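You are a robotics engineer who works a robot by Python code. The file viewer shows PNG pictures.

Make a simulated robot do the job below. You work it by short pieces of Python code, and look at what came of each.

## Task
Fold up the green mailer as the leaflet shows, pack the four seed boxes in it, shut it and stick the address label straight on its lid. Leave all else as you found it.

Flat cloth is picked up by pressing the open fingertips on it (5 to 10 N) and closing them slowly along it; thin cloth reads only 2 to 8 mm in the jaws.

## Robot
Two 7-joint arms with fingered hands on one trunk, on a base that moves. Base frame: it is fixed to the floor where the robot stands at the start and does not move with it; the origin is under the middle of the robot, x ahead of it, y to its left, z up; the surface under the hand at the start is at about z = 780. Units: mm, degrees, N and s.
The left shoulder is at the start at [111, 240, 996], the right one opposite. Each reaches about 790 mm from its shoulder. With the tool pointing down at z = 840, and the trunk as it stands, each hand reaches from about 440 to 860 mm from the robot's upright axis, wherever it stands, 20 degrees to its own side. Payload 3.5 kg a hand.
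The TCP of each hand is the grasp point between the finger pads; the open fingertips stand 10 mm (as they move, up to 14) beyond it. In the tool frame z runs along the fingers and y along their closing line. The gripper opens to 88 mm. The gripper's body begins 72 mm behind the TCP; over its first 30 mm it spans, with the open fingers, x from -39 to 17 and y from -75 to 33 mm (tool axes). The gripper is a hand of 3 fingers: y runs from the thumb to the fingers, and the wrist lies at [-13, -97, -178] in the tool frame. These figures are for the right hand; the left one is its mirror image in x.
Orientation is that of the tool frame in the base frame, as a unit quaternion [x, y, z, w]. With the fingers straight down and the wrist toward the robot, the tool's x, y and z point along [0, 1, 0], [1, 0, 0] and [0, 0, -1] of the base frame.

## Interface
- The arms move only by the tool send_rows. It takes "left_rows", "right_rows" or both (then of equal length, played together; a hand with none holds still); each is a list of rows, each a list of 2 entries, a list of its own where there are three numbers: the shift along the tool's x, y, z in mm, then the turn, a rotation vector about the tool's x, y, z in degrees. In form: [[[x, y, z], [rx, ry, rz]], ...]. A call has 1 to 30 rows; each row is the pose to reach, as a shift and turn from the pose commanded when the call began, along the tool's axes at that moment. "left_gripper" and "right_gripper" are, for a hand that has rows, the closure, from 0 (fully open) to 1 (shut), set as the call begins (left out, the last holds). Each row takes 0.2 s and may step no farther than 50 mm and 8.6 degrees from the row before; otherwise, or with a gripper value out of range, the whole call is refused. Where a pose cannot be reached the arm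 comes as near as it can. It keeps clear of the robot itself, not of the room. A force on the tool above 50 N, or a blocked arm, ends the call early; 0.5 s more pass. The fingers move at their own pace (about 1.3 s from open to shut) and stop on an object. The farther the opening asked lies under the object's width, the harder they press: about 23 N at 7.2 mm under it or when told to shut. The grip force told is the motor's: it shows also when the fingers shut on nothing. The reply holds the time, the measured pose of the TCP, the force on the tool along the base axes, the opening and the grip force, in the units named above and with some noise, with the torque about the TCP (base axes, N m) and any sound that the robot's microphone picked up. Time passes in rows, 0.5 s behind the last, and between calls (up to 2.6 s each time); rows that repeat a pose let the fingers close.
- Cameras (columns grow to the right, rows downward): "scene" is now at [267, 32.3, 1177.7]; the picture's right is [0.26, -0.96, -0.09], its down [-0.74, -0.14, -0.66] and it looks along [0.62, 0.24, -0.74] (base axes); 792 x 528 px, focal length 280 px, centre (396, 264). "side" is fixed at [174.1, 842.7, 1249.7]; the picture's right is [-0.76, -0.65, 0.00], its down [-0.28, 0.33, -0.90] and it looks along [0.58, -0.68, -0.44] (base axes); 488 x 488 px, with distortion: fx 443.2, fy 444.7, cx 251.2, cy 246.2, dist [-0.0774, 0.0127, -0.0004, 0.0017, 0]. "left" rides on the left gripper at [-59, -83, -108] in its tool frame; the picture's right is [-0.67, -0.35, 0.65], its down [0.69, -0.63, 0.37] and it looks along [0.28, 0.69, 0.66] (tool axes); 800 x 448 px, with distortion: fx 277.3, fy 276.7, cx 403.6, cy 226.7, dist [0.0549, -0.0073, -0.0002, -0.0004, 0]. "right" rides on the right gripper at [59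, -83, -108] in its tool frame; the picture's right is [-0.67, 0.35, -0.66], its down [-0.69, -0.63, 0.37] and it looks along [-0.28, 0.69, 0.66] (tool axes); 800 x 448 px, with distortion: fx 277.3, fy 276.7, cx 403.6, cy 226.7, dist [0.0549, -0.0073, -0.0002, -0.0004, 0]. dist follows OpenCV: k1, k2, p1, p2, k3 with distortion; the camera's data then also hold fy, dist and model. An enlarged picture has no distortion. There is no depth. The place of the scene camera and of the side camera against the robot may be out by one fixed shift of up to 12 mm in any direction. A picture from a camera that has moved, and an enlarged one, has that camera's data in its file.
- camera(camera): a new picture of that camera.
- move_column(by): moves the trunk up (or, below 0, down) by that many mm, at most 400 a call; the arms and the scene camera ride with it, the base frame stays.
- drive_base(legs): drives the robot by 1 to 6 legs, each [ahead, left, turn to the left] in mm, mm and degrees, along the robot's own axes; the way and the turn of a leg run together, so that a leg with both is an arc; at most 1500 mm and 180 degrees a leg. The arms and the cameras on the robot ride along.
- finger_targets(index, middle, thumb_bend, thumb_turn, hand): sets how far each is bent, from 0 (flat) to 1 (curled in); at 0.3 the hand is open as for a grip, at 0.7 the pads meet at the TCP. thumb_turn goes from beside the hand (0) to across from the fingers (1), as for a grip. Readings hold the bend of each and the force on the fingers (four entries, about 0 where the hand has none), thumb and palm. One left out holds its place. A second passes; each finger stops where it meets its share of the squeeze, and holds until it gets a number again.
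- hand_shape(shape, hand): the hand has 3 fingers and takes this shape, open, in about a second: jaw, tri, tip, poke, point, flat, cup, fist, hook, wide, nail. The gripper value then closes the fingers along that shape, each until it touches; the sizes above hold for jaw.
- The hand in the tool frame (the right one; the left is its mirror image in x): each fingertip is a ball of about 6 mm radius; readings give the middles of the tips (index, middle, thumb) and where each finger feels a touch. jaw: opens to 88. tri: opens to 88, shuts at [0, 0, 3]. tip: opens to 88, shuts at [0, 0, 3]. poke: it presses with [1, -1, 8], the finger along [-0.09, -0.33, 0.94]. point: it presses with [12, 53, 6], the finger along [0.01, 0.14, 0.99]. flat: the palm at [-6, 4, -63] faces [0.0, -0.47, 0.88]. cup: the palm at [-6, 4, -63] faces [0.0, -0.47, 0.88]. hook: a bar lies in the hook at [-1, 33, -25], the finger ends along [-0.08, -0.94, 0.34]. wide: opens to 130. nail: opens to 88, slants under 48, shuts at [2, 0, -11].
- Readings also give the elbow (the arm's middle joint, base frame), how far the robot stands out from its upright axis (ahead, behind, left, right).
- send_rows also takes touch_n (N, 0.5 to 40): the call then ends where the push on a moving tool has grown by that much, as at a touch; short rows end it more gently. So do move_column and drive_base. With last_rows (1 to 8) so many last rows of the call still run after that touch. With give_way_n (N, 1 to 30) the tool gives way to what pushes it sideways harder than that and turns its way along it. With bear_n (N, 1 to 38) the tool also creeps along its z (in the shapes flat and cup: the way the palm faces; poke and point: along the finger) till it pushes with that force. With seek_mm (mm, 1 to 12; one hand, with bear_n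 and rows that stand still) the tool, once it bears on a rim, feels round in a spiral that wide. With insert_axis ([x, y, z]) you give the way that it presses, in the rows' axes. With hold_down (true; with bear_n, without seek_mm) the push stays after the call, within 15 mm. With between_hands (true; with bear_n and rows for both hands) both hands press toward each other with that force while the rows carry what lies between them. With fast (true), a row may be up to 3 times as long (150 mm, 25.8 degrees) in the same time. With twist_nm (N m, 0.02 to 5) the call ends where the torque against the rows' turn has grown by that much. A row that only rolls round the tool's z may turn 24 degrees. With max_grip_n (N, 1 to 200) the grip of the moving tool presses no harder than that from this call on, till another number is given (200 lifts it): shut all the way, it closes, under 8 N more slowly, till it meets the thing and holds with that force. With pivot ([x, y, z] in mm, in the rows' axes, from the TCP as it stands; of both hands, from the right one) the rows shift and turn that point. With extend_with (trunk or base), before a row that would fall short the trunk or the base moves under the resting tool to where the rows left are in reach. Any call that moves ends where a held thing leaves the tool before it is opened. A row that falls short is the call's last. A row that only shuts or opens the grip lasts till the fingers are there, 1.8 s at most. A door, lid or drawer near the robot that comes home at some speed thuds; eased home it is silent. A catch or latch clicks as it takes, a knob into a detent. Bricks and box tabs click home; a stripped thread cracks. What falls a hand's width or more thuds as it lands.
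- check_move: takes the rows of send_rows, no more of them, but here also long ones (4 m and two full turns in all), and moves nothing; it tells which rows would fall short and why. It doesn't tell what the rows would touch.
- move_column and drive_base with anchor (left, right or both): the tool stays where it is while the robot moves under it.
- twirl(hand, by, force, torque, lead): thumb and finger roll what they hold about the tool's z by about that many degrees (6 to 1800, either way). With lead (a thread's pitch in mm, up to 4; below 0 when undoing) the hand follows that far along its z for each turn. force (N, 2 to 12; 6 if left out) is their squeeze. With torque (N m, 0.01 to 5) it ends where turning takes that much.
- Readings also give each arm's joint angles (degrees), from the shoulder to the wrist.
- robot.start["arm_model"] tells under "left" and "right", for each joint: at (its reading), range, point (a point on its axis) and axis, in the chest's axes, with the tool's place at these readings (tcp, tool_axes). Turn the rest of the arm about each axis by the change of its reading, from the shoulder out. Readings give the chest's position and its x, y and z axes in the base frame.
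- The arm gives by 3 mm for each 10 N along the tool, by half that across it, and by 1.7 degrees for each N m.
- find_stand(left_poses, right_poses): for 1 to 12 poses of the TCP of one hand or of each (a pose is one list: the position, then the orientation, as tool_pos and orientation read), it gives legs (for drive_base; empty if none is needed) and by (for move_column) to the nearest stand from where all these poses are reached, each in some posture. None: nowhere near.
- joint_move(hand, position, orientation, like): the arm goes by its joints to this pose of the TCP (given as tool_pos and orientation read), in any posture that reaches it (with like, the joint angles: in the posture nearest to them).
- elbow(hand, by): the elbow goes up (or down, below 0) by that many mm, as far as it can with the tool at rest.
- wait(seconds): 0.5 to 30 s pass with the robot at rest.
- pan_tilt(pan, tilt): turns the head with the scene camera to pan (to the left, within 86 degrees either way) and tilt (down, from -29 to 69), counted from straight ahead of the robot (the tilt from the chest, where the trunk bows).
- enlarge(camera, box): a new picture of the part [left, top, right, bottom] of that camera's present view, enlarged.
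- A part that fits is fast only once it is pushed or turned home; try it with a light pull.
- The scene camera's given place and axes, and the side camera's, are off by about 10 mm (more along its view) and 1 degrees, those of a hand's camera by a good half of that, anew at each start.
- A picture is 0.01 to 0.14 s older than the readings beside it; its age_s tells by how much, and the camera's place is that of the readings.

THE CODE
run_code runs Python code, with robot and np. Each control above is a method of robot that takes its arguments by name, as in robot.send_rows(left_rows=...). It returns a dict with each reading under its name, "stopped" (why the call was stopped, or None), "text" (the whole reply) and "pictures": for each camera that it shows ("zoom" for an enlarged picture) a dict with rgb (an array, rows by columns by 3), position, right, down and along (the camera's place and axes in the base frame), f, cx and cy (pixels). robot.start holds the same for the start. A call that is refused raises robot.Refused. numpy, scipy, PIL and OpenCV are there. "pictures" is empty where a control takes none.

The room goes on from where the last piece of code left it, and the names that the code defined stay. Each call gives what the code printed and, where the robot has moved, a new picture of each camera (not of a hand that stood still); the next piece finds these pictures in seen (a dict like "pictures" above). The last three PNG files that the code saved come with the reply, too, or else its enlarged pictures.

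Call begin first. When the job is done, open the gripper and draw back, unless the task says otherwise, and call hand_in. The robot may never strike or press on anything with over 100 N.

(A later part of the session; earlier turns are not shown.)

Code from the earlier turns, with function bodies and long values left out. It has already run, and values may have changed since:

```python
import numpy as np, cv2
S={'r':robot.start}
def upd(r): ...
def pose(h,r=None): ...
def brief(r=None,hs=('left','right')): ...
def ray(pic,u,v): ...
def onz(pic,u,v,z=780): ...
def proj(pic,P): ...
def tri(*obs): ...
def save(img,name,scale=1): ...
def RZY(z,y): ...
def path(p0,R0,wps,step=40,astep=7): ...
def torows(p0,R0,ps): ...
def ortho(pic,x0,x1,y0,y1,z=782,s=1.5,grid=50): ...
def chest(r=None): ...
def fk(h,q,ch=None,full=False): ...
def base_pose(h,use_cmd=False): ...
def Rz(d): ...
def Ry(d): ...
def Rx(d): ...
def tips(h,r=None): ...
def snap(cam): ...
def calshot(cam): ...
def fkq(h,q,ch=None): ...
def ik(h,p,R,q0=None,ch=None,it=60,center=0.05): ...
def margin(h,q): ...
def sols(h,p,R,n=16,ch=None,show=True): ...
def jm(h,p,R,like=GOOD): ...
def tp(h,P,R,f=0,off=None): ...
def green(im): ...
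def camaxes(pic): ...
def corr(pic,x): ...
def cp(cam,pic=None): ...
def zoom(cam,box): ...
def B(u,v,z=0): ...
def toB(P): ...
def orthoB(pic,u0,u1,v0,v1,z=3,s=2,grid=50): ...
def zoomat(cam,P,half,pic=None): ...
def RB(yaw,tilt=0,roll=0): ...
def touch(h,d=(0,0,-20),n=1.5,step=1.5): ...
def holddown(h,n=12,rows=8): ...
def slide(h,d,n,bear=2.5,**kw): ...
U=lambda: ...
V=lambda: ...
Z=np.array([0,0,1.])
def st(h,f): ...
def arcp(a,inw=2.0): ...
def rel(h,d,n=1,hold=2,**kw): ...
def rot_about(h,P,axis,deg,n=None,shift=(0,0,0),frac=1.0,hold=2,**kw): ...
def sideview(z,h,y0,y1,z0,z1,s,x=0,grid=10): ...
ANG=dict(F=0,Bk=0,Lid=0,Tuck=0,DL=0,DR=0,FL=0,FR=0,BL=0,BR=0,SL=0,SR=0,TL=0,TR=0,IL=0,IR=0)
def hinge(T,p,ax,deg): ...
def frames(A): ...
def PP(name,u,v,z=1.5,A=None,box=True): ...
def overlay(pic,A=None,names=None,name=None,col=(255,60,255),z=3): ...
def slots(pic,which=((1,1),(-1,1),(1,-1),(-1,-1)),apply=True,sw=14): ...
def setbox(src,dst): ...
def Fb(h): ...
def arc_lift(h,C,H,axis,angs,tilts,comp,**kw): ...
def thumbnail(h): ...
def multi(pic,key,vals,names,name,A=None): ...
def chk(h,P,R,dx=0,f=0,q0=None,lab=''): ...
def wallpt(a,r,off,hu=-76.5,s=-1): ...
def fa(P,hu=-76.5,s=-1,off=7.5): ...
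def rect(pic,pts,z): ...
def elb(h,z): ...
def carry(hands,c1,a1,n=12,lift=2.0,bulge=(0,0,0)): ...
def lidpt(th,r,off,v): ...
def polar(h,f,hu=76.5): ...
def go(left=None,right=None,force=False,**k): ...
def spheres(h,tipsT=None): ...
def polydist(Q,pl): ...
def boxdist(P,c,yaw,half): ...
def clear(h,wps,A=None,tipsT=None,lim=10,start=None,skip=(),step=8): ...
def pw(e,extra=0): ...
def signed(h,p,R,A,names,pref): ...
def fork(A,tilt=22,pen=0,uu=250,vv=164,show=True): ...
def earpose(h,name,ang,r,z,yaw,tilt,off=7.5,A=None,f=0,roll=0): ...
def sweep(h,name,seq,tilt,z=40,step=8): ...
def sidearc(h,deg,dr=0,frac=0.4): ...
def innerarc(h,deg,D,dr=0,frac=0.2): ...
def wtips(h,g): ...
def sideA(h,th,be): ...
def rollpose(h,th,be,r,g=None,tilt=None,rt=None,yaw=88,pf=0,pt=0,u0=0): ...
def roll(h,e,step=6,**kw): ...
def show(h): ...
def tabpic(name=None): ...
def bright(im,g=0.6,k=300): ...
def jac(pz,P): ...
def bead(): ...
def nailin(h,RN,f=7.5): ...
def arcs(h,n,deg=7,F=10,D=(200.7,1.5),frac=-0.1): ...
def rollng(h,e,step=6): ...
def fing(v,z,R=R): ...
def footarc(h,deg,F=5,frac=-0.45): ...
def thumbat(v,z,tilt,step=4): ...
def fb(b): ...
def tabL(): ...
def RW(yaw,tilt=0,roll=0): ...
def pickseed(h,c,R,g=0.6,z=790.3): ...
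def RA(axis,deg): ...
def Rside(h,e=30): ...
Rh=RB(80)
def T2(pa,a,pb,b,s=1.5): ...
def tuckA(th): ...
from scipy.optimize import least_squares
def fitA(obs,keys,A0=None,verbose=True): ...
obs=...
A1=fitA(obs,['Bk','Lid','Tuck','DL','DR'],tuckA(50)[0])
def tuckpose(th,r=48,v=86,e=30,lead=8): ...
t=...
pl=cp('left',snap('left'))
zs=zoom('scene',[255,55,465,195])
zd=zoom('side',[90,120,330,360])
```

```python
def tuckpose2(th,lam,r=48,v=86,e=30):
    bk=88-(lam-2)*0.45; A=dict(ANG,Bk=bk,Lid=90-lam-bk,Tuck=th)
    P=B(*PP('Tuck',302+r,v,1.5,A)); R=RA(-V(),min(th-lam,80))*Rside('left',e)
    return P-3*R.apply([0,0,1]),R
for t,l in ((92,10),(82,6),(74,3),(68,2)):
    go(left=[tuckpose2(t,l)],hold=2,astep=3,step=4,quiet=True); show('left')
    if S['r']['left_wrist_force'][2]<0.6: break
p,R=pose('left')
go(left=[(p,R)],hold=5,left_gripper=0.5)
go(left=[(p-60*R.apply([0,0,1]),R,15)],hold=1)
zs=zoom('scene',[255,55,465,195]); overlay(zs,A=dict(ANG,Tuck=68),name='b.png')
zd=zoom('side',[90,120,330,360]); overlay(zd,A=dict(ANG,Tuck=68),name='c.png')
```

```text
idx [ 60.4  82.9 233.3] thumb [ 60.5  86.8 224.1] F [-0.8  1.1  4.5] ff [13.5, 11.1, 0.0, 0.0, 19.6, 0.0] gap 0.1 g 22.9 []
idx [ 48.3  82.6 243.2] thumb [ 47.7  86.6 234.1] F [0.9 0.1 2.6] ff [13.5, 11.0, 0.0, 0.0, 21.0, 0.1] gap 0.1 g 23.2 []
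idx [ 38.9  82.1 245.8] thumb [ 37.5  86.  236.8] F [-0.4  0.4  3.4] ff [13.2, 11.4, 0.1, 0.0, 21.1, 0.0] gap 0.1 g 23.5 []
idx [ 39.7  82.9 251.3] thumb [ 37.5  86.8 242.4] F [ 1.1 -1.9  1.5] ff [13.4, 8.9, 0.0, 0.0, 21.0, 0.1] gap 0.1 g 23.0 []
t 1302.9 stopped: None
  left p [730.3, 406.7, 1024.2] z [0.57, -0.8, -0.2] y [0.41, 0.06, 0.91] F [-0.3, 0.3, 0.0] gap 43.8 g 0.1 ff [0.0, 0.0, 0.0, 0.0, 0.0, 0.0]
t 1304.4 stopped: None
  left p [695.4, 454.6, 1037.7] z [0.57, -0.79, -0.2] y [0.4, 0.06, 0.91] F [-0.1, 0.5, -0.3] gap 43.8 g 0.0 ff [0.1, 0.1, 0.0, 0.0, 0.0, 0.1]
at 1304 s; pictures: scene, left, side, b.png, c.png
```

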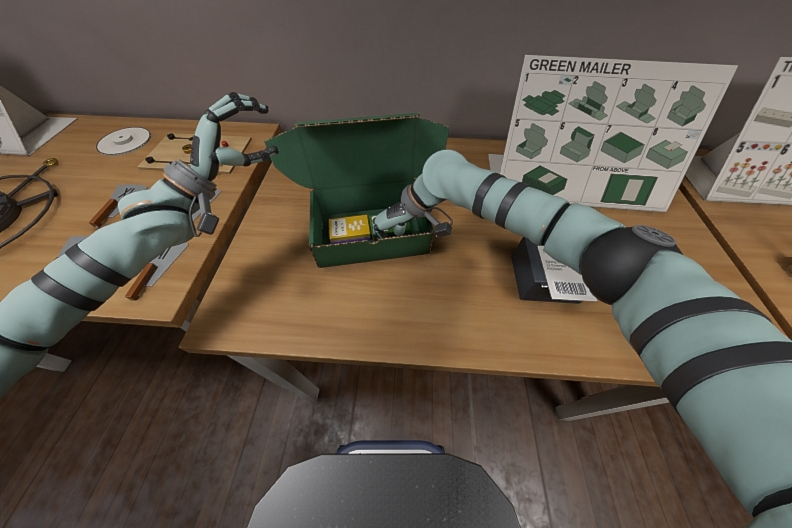

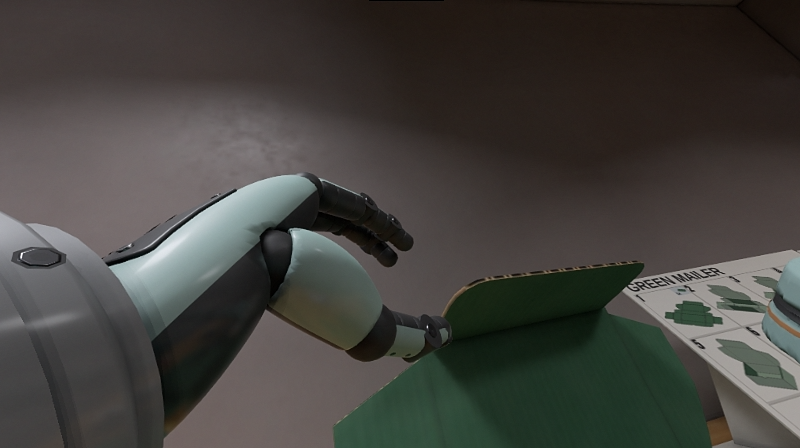

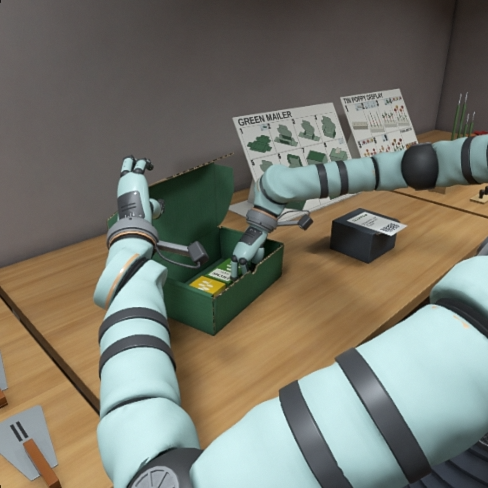

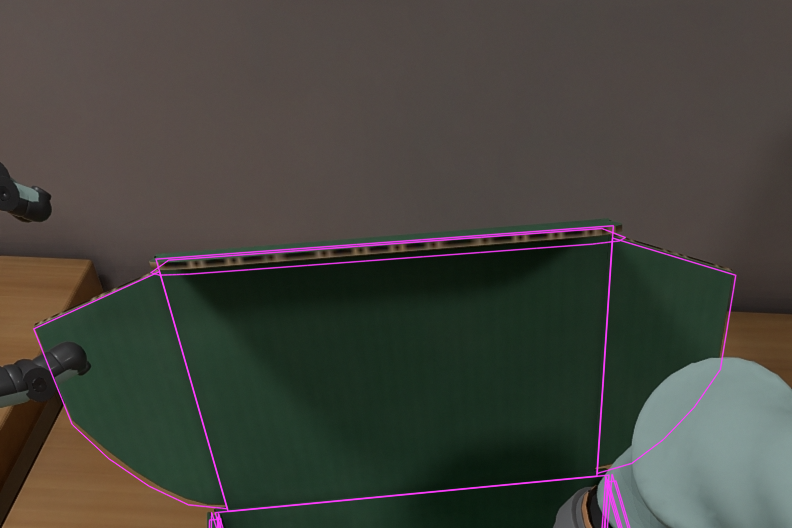

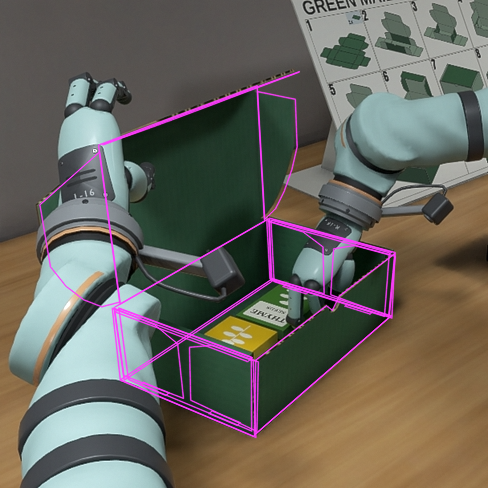

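```python
ANG['Tuck']=67
def tipsT(h): return np.array(S['r'][h+'_fingertips'])
def dustpt(s,phi,r,z=168,uh=83.5):
    f=np.radians(phi); d=np.array([-np.sin(f),s*np.cos(f)]); n=np.array([np.cos(f),s*np.sin(f)])
    q=np.array([uh,s*110])+r*d+7.5*n
    return B(q[0],q[1],z)
def dust1(h,phi,r=53,e=20,du=0):
    s=1 if h=='left' else -1; R=Rside(h,e); t=tipsT(h)[:2].mean(0)
    return dustpt(s,phi,r,uh=83.5+du)-R.apply(t),R
p,R=pose('left')
go(left=[(p+25*V()+10*Z,R,15)],hold=3,left_gripper=0.25,quiet=True)
pa,Ra=dust1('left',-20,95)
wps=[(B(60,225,225),RA(-V(),30)*Ra,25),(pa,Ra,25),dust1('left',-15,53)+(15,)]
res=clear('left',[w[:2] for w in wps],lim=8)
chk('left',*dust1('left',-15,53)); chk('left',*dust1('left',100,53))
if not res:
    go(left=wps,hold=1,astep=8); show('left'); print(S['r']['left_elbow'])
    for ph in (25,60,100):
        print(clear('left',[dust1('left',ph)],A=dict(ANG,DL=ph),start=dust1('left',ph-0.5),lim=8))
```

```text
clear left ok
 [ 35.  46.  -9.  91. 100. -48.  52.] err 0 mg 53 elb [315. 707. 930.] wr [586. 639. 996.] cam [ 612.  552. 1040.]
 [ 28.  48. -15. 111.  77. -41.  76.] err 0 mg 33 elb [281. 721. 921.] wr [519. 579. 996.] cam [ 545.  491. 1040.]
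t 1308.3 stopped: None
  left p [746.8, 482.0, 951.3] z [0.13, -0.93, -0.35] y [0.99, 0.13, 0.01] F [-0.2, -0.7, 0.3] gap 65.8 g 0.1 ff [0.1, 0.1, 0.0, 0.0, 0.0, 0.1]
    left off target [ 2.4 -0.8  1. ] 0.5 deg; joints [81.2, 70.8, -90.1, 81.4, 29.9, 20.5, 128.0]
idx [106.5 155.4 175.6] thumb [ 28.2 158.8 171. ] F [-0.3 -0.7  0.3] ff [0.1, 0.1, 0.0, 0.0, 0.0, 0.1] gap 65.8 g 0.1 []
[380.9, 729.2, 1120.5]
  clear left {'DL': (-0.4, 'idx3', '1/1')}
{'DL': (-0.4, 'idx3', '1/1')}
  clear left {'DL': (-1.9, 'idx3', '1/1')}
{'DL': (-1.9, 'idx3', '1/1')}
  clear left {'DL': (-2.7, 'idx3', '1/1')}
{'DL': (-2.7, 'idx3', '1/1')}
at 1308 s; pictures: scene, left, side
```

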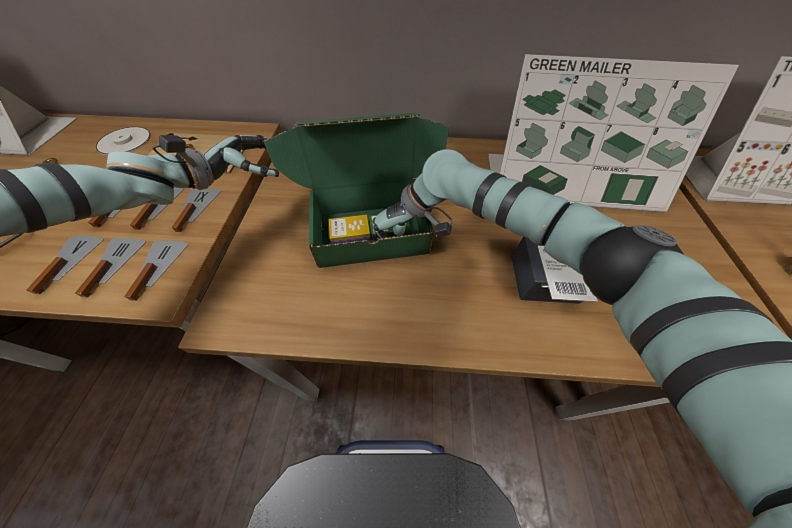

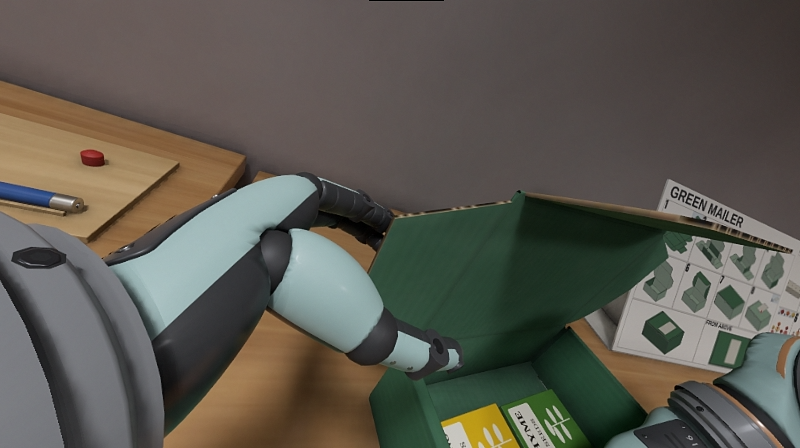

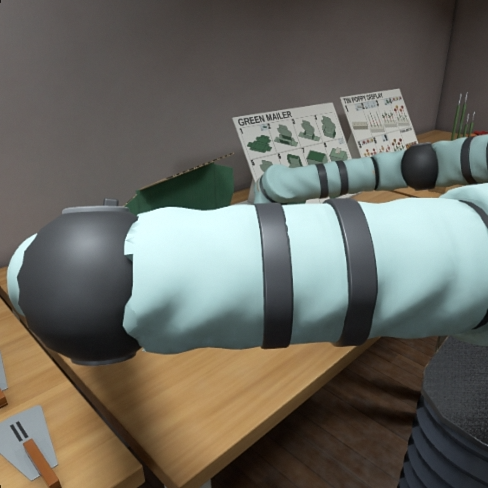

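```python
elb('left',1010)
for phs in ((0,12,24,36),(48,60,72),(84,96)):
    go(left=[dust1('left',p_,du=-8*np.sin(np.radians(min(p_*2,180)))) for p_ in phs],hold=2,step=7,quiet=True)
    show('left')
    if np.linalg.norm(S['r']['left_wrist_force'])>6: break
zs=zoom('scene',[255,85,465,225]); overlay(zs,A=dict(ANG,DL=phs[-1]),name='b.png')
```

```text
idx [ 49.8 155.9 172.3] thumb [-28.6 158.1 168. ] F [2.3 0.7 0. ] ff [1.2, 0.7, 0.1, 0.0, 0.0, 0.1] gap 65.1 g 0.0 []
idx [ 31.  135.6 176.5] thumb [-47.5 136.4 172.3] F [ 1.1  3.3 -1.1] ff [2.9, 0.0, 0.0, 0.1, 0.0, 0.0] gap 64.9 g 0.0 []
idx [ 31.3 105.5 175.1] thumb [-47.5 108.9 170.4] F [0.4 2.4 0.7] ff [2.6, 0.1, 0.0, 0.0, 0.1, 0.0] gap 66.7 g 0.0 []
at 1314 s; pictures: scene, left, side, b.png
```

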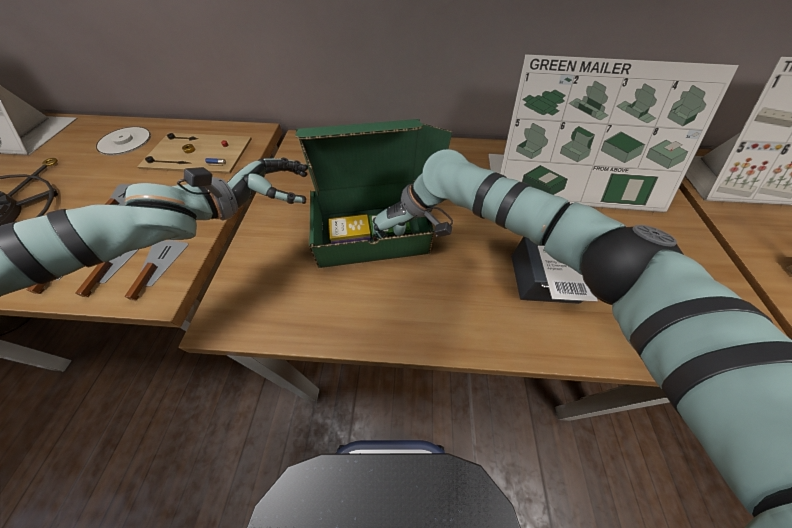

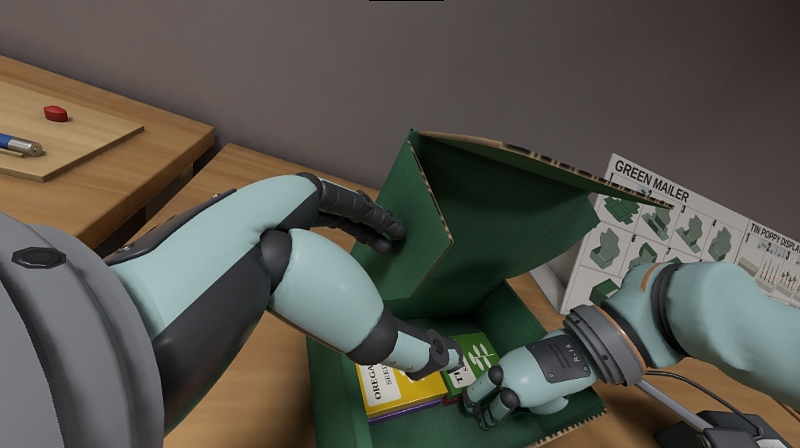

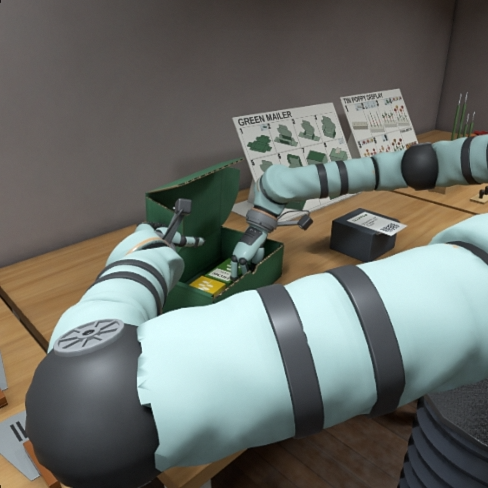

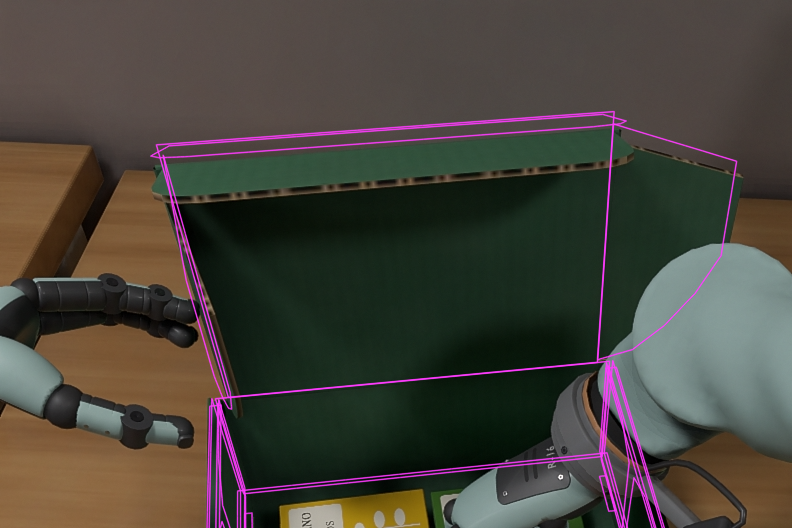

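```python
p,R=pose('left')
go(left=[(p+15*V()+8*U(),R,6),(p+50*V()+15*U(),R,8),(p+85*V()+25*U(),R,15)],hold=2,quiet=True)
pl=cp('left',snap('left'))
zs=zoom('scene',[255,85,465,225]); overlay(zs,A=dict(ANG,DL=60),name='b.png')
overlay(pl,A=dict(ANG,DL=60),names=['Lid','DL','Tuck','Bk'],name='a.png')
```

```text
at 1317 s; pictures: scene, left, side, b.png, a.png
```

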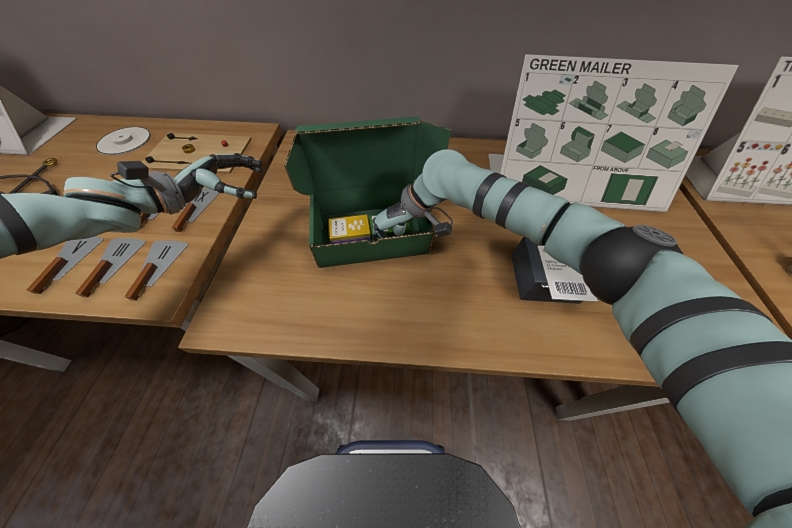

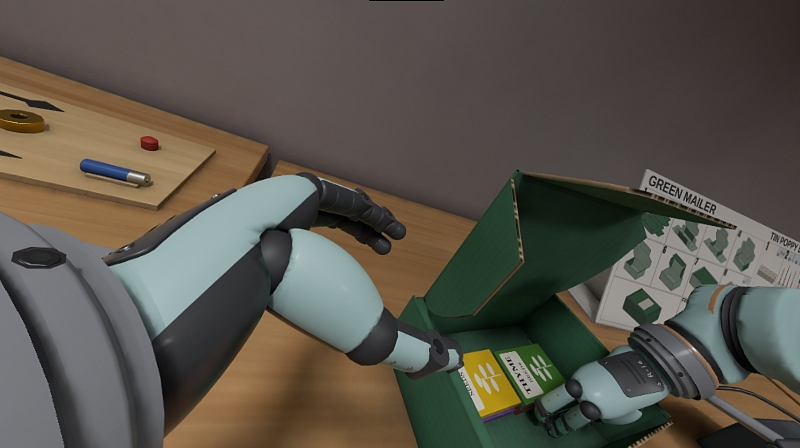

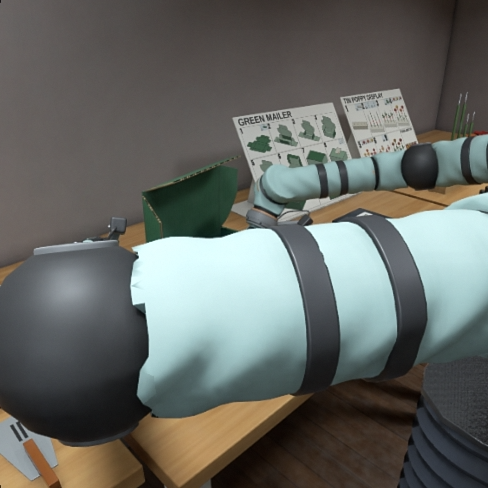

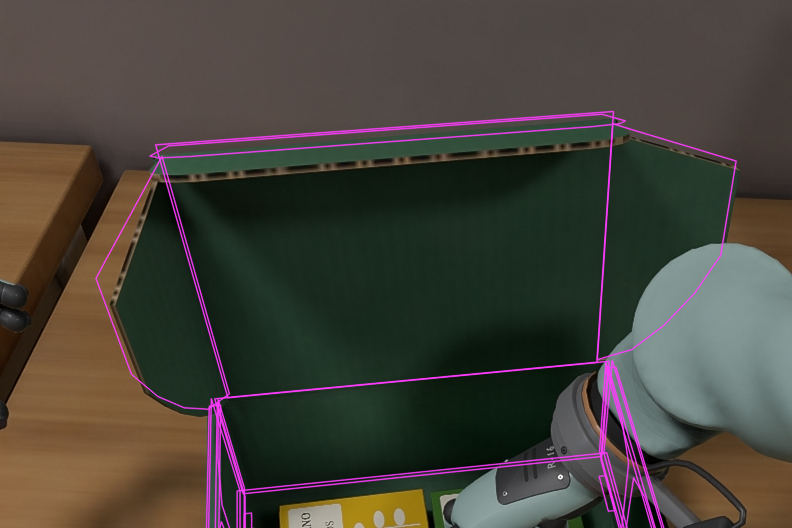

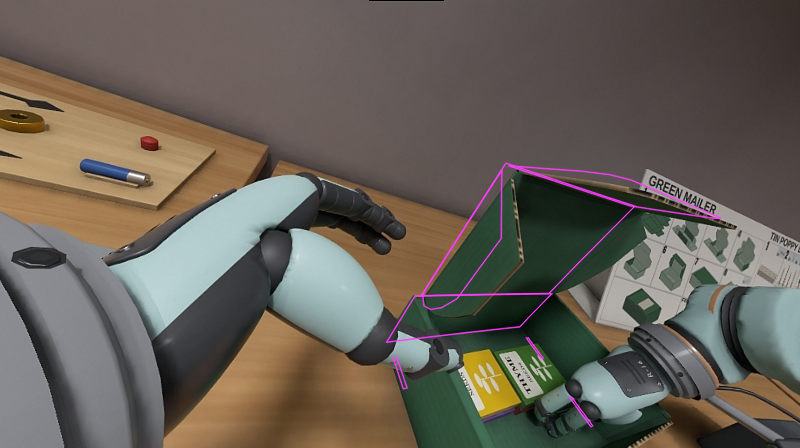

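```python
obs=[(zs,('DL',272,177,3),(115,305)),(zs,('DR',272,-177,3),(738,168)),(zs,('Tuck',373,-84,3),(595,149)),(zs,('Tuck',373,86,3),(190,182)),(pl,('DL',272,177,3),(523,260)),(pl,('DL',218,177,3),(473,315)),(pl,('Lid',302,110,3),(519,175))]
A1=fitA(obs,['Lid','Tuck','DL','DR'],dict(ANG,DL=60))
ANG.update(A1)
go(left=[pose('left')],hold=4,left_gripper=0.5,quiet=True)
t=tipsT('left'); print(t)
def dust2(h,w,ub=88.0,z=165,e=20):
    # finger balls at u=ub (just behind lid), thumb w past the hinge line
    s=1 if h=='left' else -1; R=Rside(h,e); t=tipsT(h)
    yf=t[:2,1].min(); th=t[2]
    return B(ub-(yf-th[1]),s*(110-w),z)-R.apply(th),R
for w in (-60,-20,0,25):
    p,R=dust2('left',w); print(w,toB(p+R.apply(t[2])).round(1),toB(p+R.apply(t[0])).round(1),toB(p+R.apply(t[1])).round(1))
print(PP('Lid',240,110,1.5))
print(clear('left',[dust2('left',25)],A=dict(ANG,DL=130,Lid=2),start=dust2('left',24),lim=8))
```

```text
{'Lid': np.float64(4.9), 'Tuck': np.float64(64.4), 'DL': np.float64(68.5), 'DR': np.float64(-3.5)} res [ 2.7  0.7  1.1 -0.5 -1.3  1.2 -1.1 -0.9 -2.3  2.7 -3.2 -0.3 -2.6 -3.3]
[[ -5.   28.1   2.7]
 [  9.8  28.4   3.9]
 [ -0.7 -27.7   2.5]]
-60 [ 32.2 170.  165. ] [ 88.  168.3 169. ] [ 88.3 172.3 154.7]
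-20 [ 32.2 130.  165. ] [ 88.  128.3 169. ] [ 88.3 132.3 154.7]
0 [ 32.2 110.  165. ] [ 88.  108.3 169. ] [ 88.3 112.3 154.7]
25 [ 32.2  85.  165. ] [ 88.   83.3 169. ] [ 88.3  87.3 154.7]
[ 74.8 110.  164.8]
  clear left {'Lid': (1.3, 'idx3', '1/1'), 'DL': (3.0, 'th3', '1/1')}
{'Lid': (1.3, 'idx3', '1/1'), 'DL': (3.0, 'th3', '1/1')}
at 1319 s; pictures: scene, left, side
```

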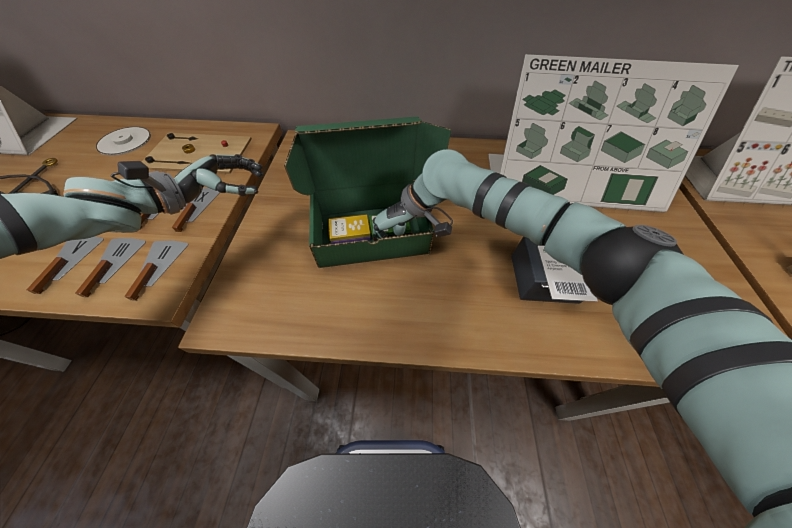

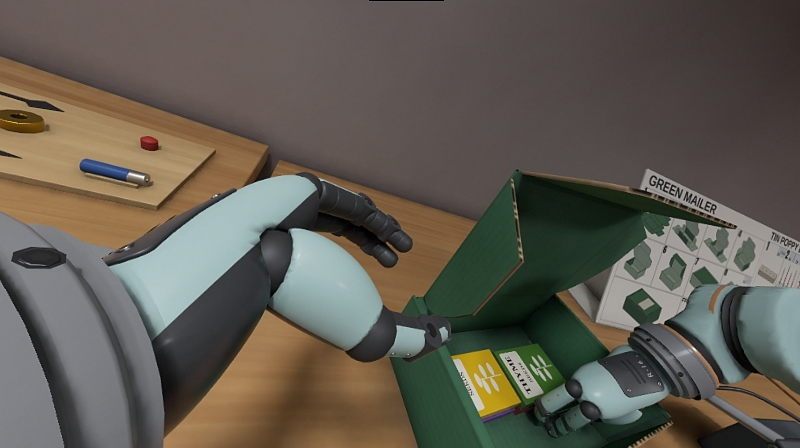

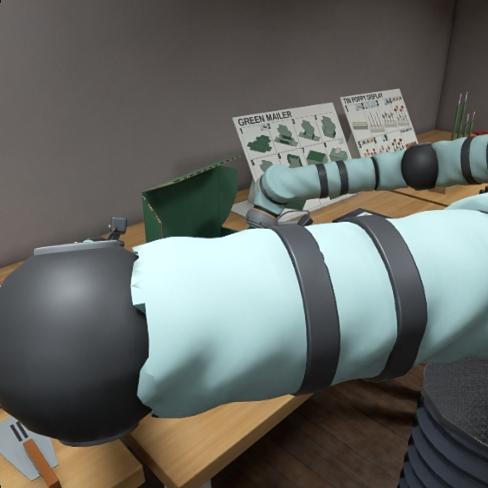

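```python
go(left=[pose('left')],hold=4,left_gripper=0.58,quiet=True)
print(tipsT('left'))
go(left=[dust2('left',-60,90)+(15,),dust2('left',-5,90)+(7,),dust2('left',8,87)+(5,),dust2('left',25,86)+(4,)],hold=3,quiet=True)
show('left')
pl=cp('left',snap('left'))
zs=zoom('scene',[255,85,465,225]); overlay(zs,A=dict(ANG,DL=131,Lid=2.5),name='b.png')
overlay(pl,A=dict(ANG,DL=131,Lid=2.5),names=['Lid','DL'],name='a.png')
```

```text
[[ -5.5  23.9   3.1]
 [  9.7  24.    3.3]
 [  1.  -25.2   2.1]]
idx [ 85.6  83.4 171.5] thumb [ 36.5  86.8 165.8] F [-0.5  2.3  0.1] ff [0.1, 0.0, 0.1, 0.0, 2.0, 0.0] gap 38.4 g 0.0 []
at 1325 s; pictures: scene, left, side, b.png, a.png
```

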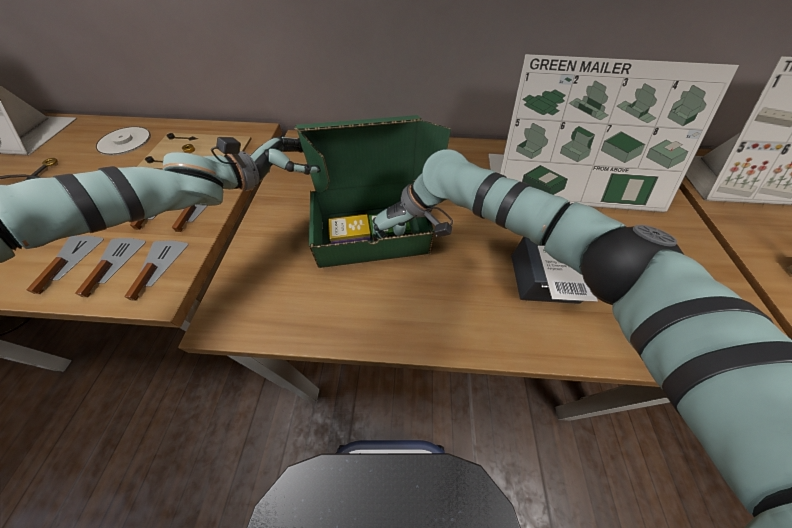

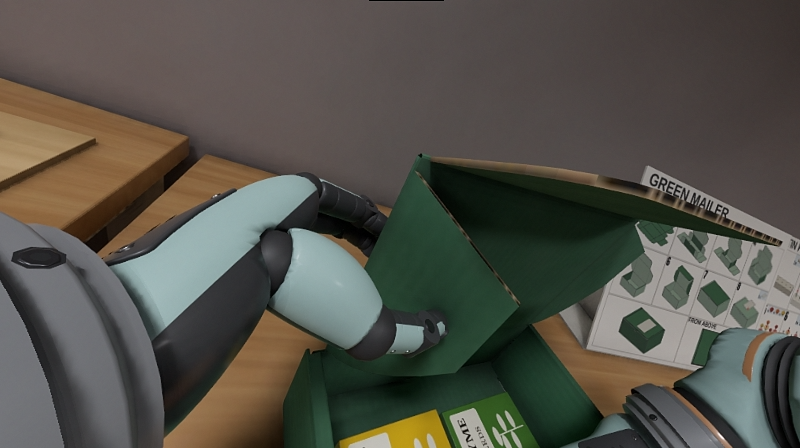

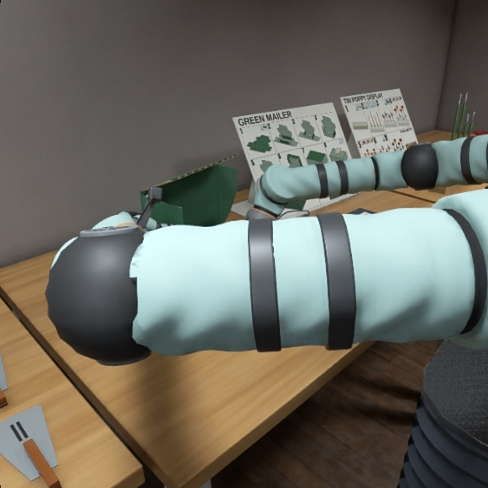

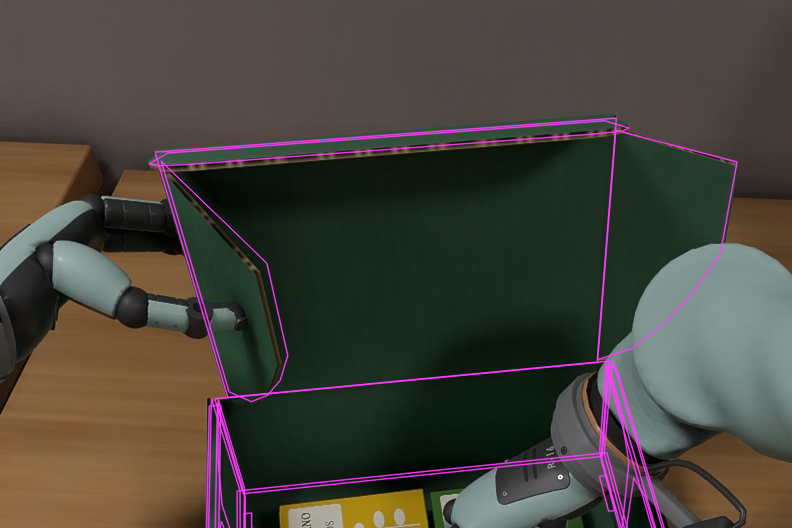

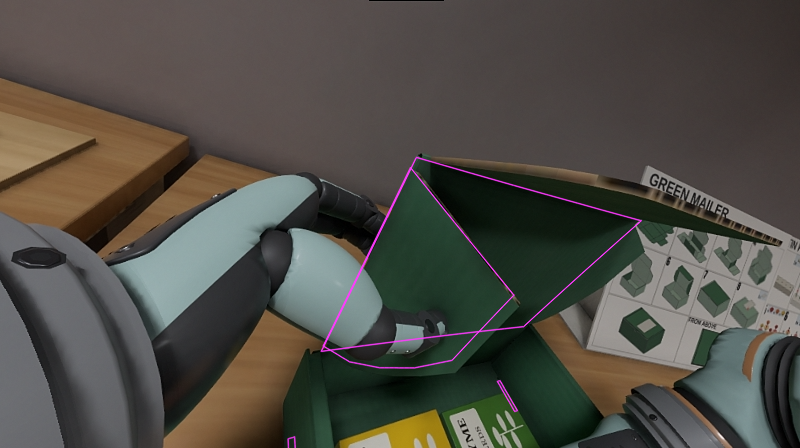

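```python
go(left=[dust2('left',28,86)+(3,)],hold=3,quiet=True); show('left')
go(left=[dust2('left',8,88)+(5,),dust2('left',-15,90)+(7,),dust2('left',-70,80)+(15,)],hold=3,quiet=True)
pl=cp('left',snap('left'))
zs=zoom('scene',[270,105,390,205]); overlay(zs,A=dict(ANG,DL=94,Lid=3.5),name='b.png'); save(bright(zs['rgb']),'c.png',1.5)
overlay(pl,A=dict(ANG,DL=94,Lid=3.5),names=['Lid','DL'],name='a.png')
```

```text
idx [ 86.8  79.5 169.8] thumb [ 37.9  81.4 165. ] F [-0.9  2.7  1.2] ff [0.0, 0.1, 0.0, 0.0, 2.3, 0.0] gap 36.9 g 0.1 []
at 1330 s; pictures: scene, left, side, b.png, c.png, a.png
```

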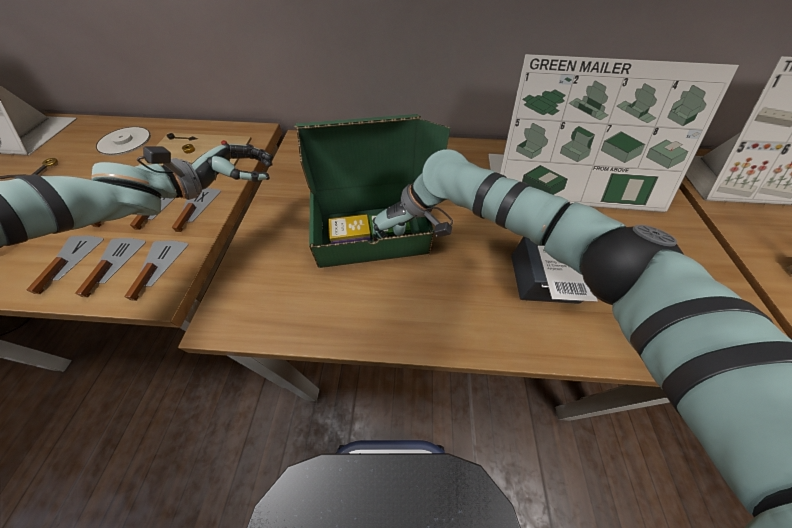

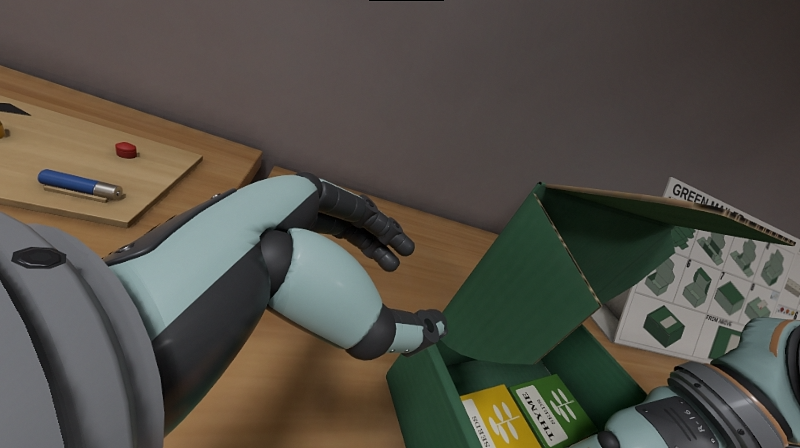

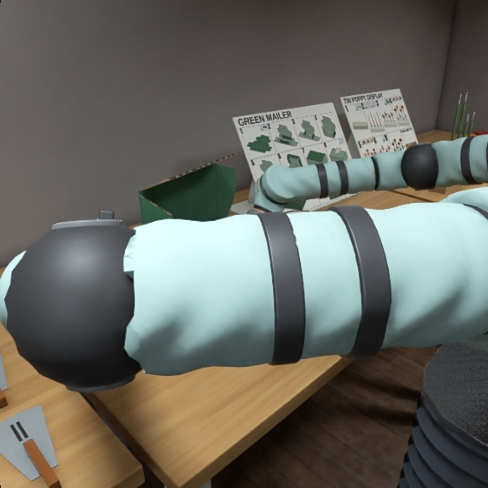

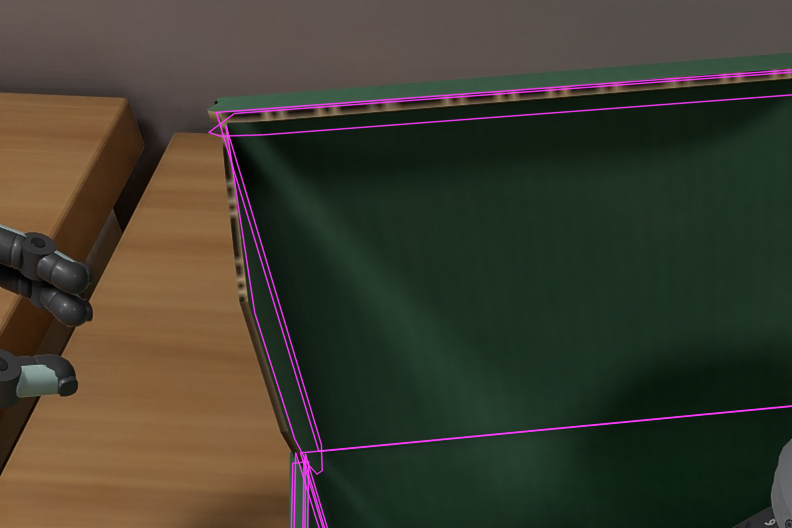

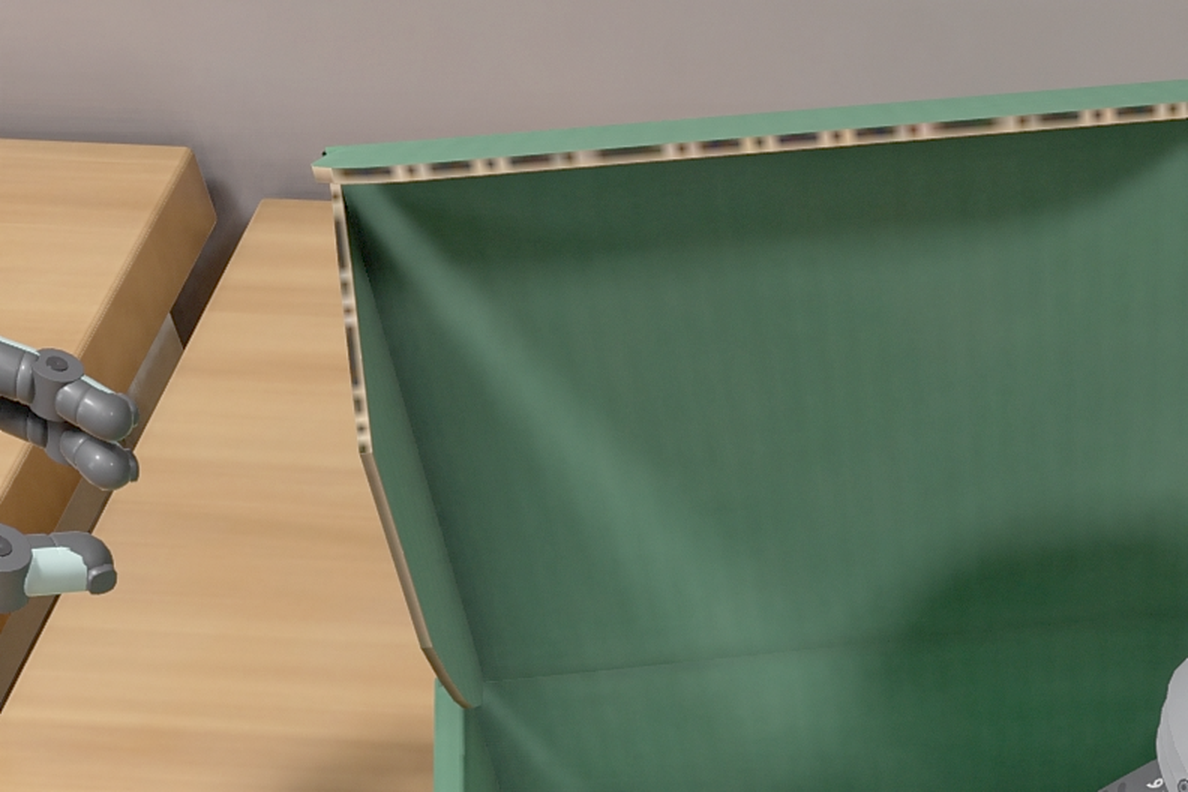

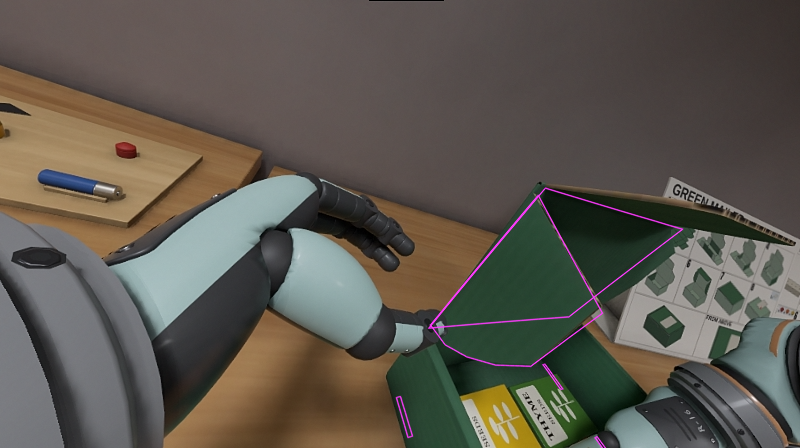

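```python
obs=[(zs,('DL',272,177,3),(371/1.5,453/1.5)),(zs,('DL',218,177,3),(432/1.5,647/1.5)),(pl,('DL',272,177,0),(599,307)),(pl,('DL',218,177,0),(539,362)),(pl,('Lid',302,110,3),(542,184))]
A1=fitA(obs,['Lid','DL'],dict(ANG,DL=92))
print(T2(zs,(360,453),pl,(599*1.5,307*1.5)),T2(zs,(421,648),pl,(539*1.5,362*1.5)))
# side wall top inner edge, seen from the scene camera
for px in ((466,710),(464,790),(437,690),(435,790)): print(toB(onz(zs,px[0]/1.5,px[1]/1.5,779+81.5)).round(1))
```

```text
{'Lid': np.float64(1.9), 'DL': np.float64(93.1)} res [  2.9   0.3   2.6   0.8  -3.1  -0.9 -12.2   1.1  -1.2   0.5]
(array([ 11.3, 107.8, 197.9]), array([0.2, 0.2])) (array([  8.4, 106.7, 148.5]), array([1.4, 1.4]))
[ 60.6 112.4  81.5]
[ 29.6 112.6  81.5]
[ 69.8 120.3  81.5]
[ 30.7 120.2  81.5]
at 1330 s; pictures: none, as the robot has not moved
```

```python
ANG.update(Lid=2,DL=93,DR=-2,Tuck=65)
wps=[(B(-44,-40,30),Rh,6),(B(-48,-40,115),Rh,18),(B(-70,-150,160),RB(60),30),(B(-30,-230,200),RA(U(),35)*RB(20),30)]
res=clear('right',[w[:2] for w in wps],lim=4,skip=('floor','table'))
if not res: go(right=wps,hold=1,astep=8)
print(S['r']['right_elbow'],S['r']['right_joint angles'])
p,R=pose('left')
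go(left=[(B(-20,220,185),RA(U(),-35)*RB(-25),25)],hold=4,left_gripper=1.0,max_grip_n=12,quiet=True)
Rl=RB(-76)
wpl=[(B(-70,140,160),RB(-60),30),(B(-46,40,120),Rl,25),(B(-44,40,22),Rl,18)]
res=clear('left',[w[:2] for w in wpl],lim=10); print(tipsT('left'))
```

```text
clear right ok
t 1334.4 stopped: None
  right p [704.8, 79.2, 973.3] z [-0.08, 0.56, -0.82] y [0.89, 0.41, 0.19] F [-0.1, -0.3, 1.4] gap 0.1 g 12.1 ff [0.0, 0.0, 0.0, 0.0, 0.0, 0.1]
    right off target [ 1.1 -2.  -5.7] 0.4 deg; joints [72.4, 67.3, -56.6, 82.3, 133.6, -48.1, 9.2]
[369.6, -184.3, 1096.8] [72.4, 67.3, -56.6, 82.3, 133.6, -48.1, 9.2]
  clear left {'floor': (9.2, 'mid3', '40/40')}
[[-4.9  1.4  2.6]
 [ 9.1  1.   3.8]
 [ 1.8 -1.4  1.3]]
at 1338 s; pictures: scene, right, left, side
```

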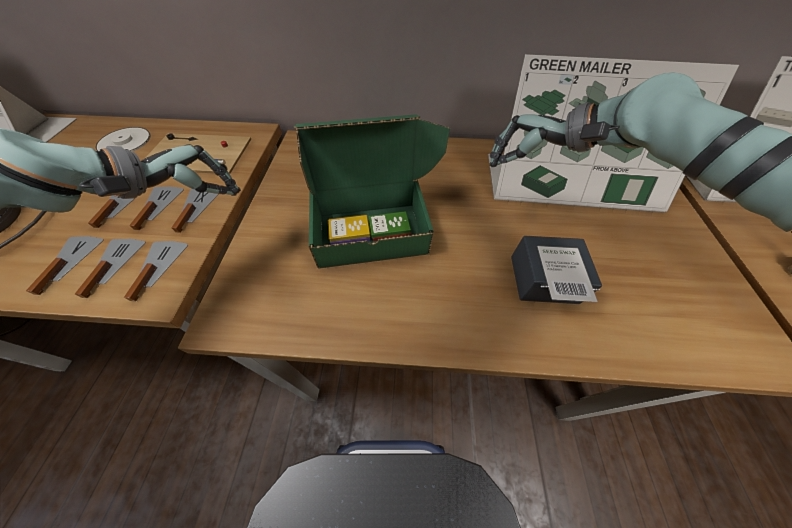

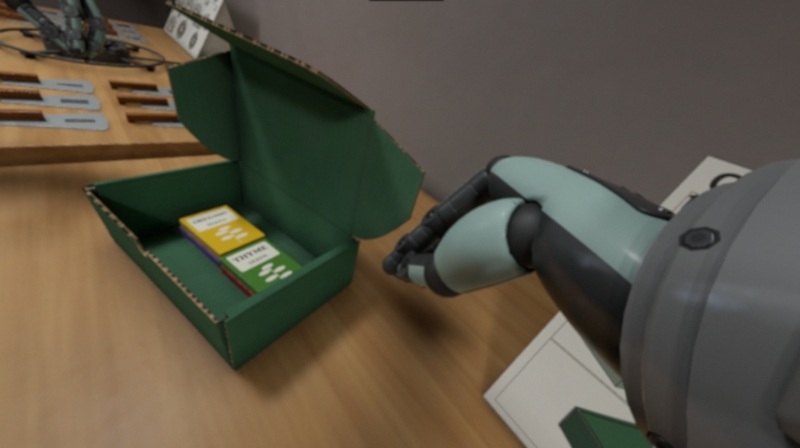

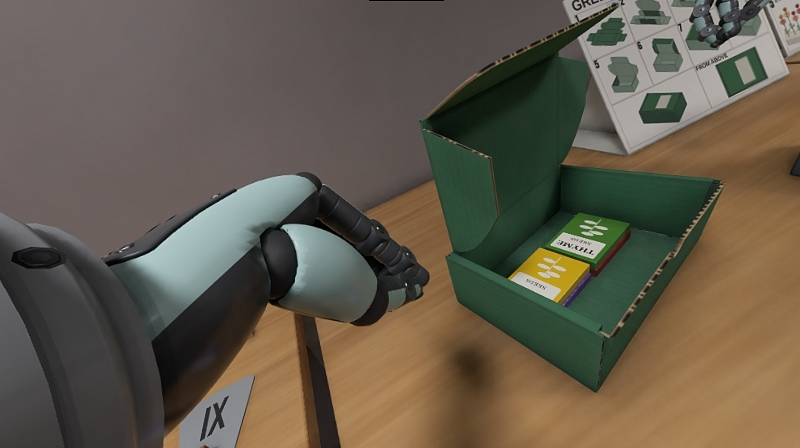

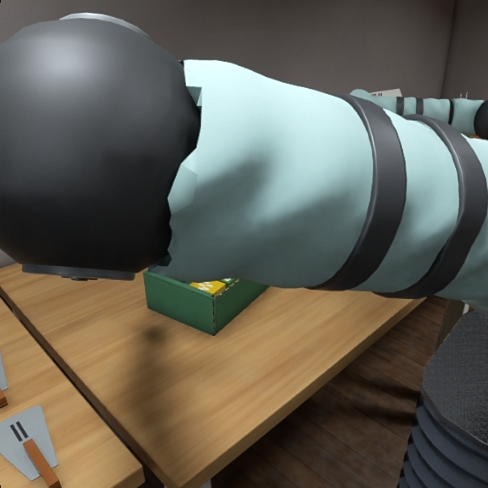

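```python
go(left=wpl[:2],hold=1,quiet=True)
go(left=wpl[2:],hold=0,touch_n=3,quiet=True)
touch('left',(0,0,-12),2.5); holddown('left',12); show('left')
r=robot.hand_shape(shape='jaw',hand='right'); upd(r)
go(right=[pose('right')],hold=4,right_gripper=0.25,quiet=True)
pa,Ra=dust1('right',-18,90)
wps=[(pa-40*U()+15*Z,Ra,25),(pa,Ra,15),dust1('right',-13,53)+(15,)]
res=clear('right',[w[:2] for w in wps],lim=6)
chk('right',*dust1('right',-15,53)); chk('right',*dust1('right',100,53))
if not res:
    go(right=wps[:1],hold=1,astep=8); print(S['r']['right_elbow'],S['r']['right_joint angles'])
```

```text
t 1348.0 stopped: stopped in row 8 (left hand): the force on the tool changed by as much as was asked; the commanded pose now lies on the row's line, as far along as the tool got
  left p [651.5, 346.3, 793.1] z [-0.0, 0.0, -1.0] y [0.37, -0.93, -0.0] F [-0.8, -0.1, -0.2] gap 0.0 g 12.4 ff [0.1, 0.0, 0.0, 0.1, 0.0, 0.0]
    left off target [0.  0.5 2.6] 0.0 deg; joints [103.4, 40.9, -123.6, 80.8, -23.1, 17.7, 112.6]
t 1349.8 stopped: None
  left p [653.2, 344.2, 791.8] z [0.0, -0.0, -1.0] y [0.37, -0.93, 0.0] F [0.9, -2.6, 11.7] gap 0.0 g 12.5 ff [0.1, 21.6, 0.1, 0.0, 0.0, 0.0]
idx [-49.4  37.8  10.2] thumb [-41.9  38.1  12.2] F [ 0.5 -2.7 11.7] ff [0.1, 21.6, 0.1, 0.0, 0.0, 0.0] gap 0.0 g 12.5 []
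  clear right ok
 [ 55.  24.  -2.  60. 107. -72.  35.] err 0 mg 47 elb [393. -45. 948.] wr [677. -32. 994.] cam [ 678.   59. 1038.]
 [ 42.  34. -17.  89. 101. -56.  49.] err 0 mg 55 elb [340. -98. 919.] wr [596.   8. 994.] cam [ 597.   99. 1038.]
t 1354.7 stopped: None
  right p [766.9, 125.1, 965.1] z [-0.13, 0.93, -0.34] y [0.99, 0.14, -0.0] F [-0.1, -0.4, 0.0] gap 65.8 g 0.0 ff [0.1, 0.0, 0.0, 0.0, 0.0, 0.1]
[408.0, -105.6, 1019.2] [64.9, 43.4, -38.5, 54.6, 143.1, -55.1, 19.9]
at 1355 s; pictures: scene, right, left, side
```

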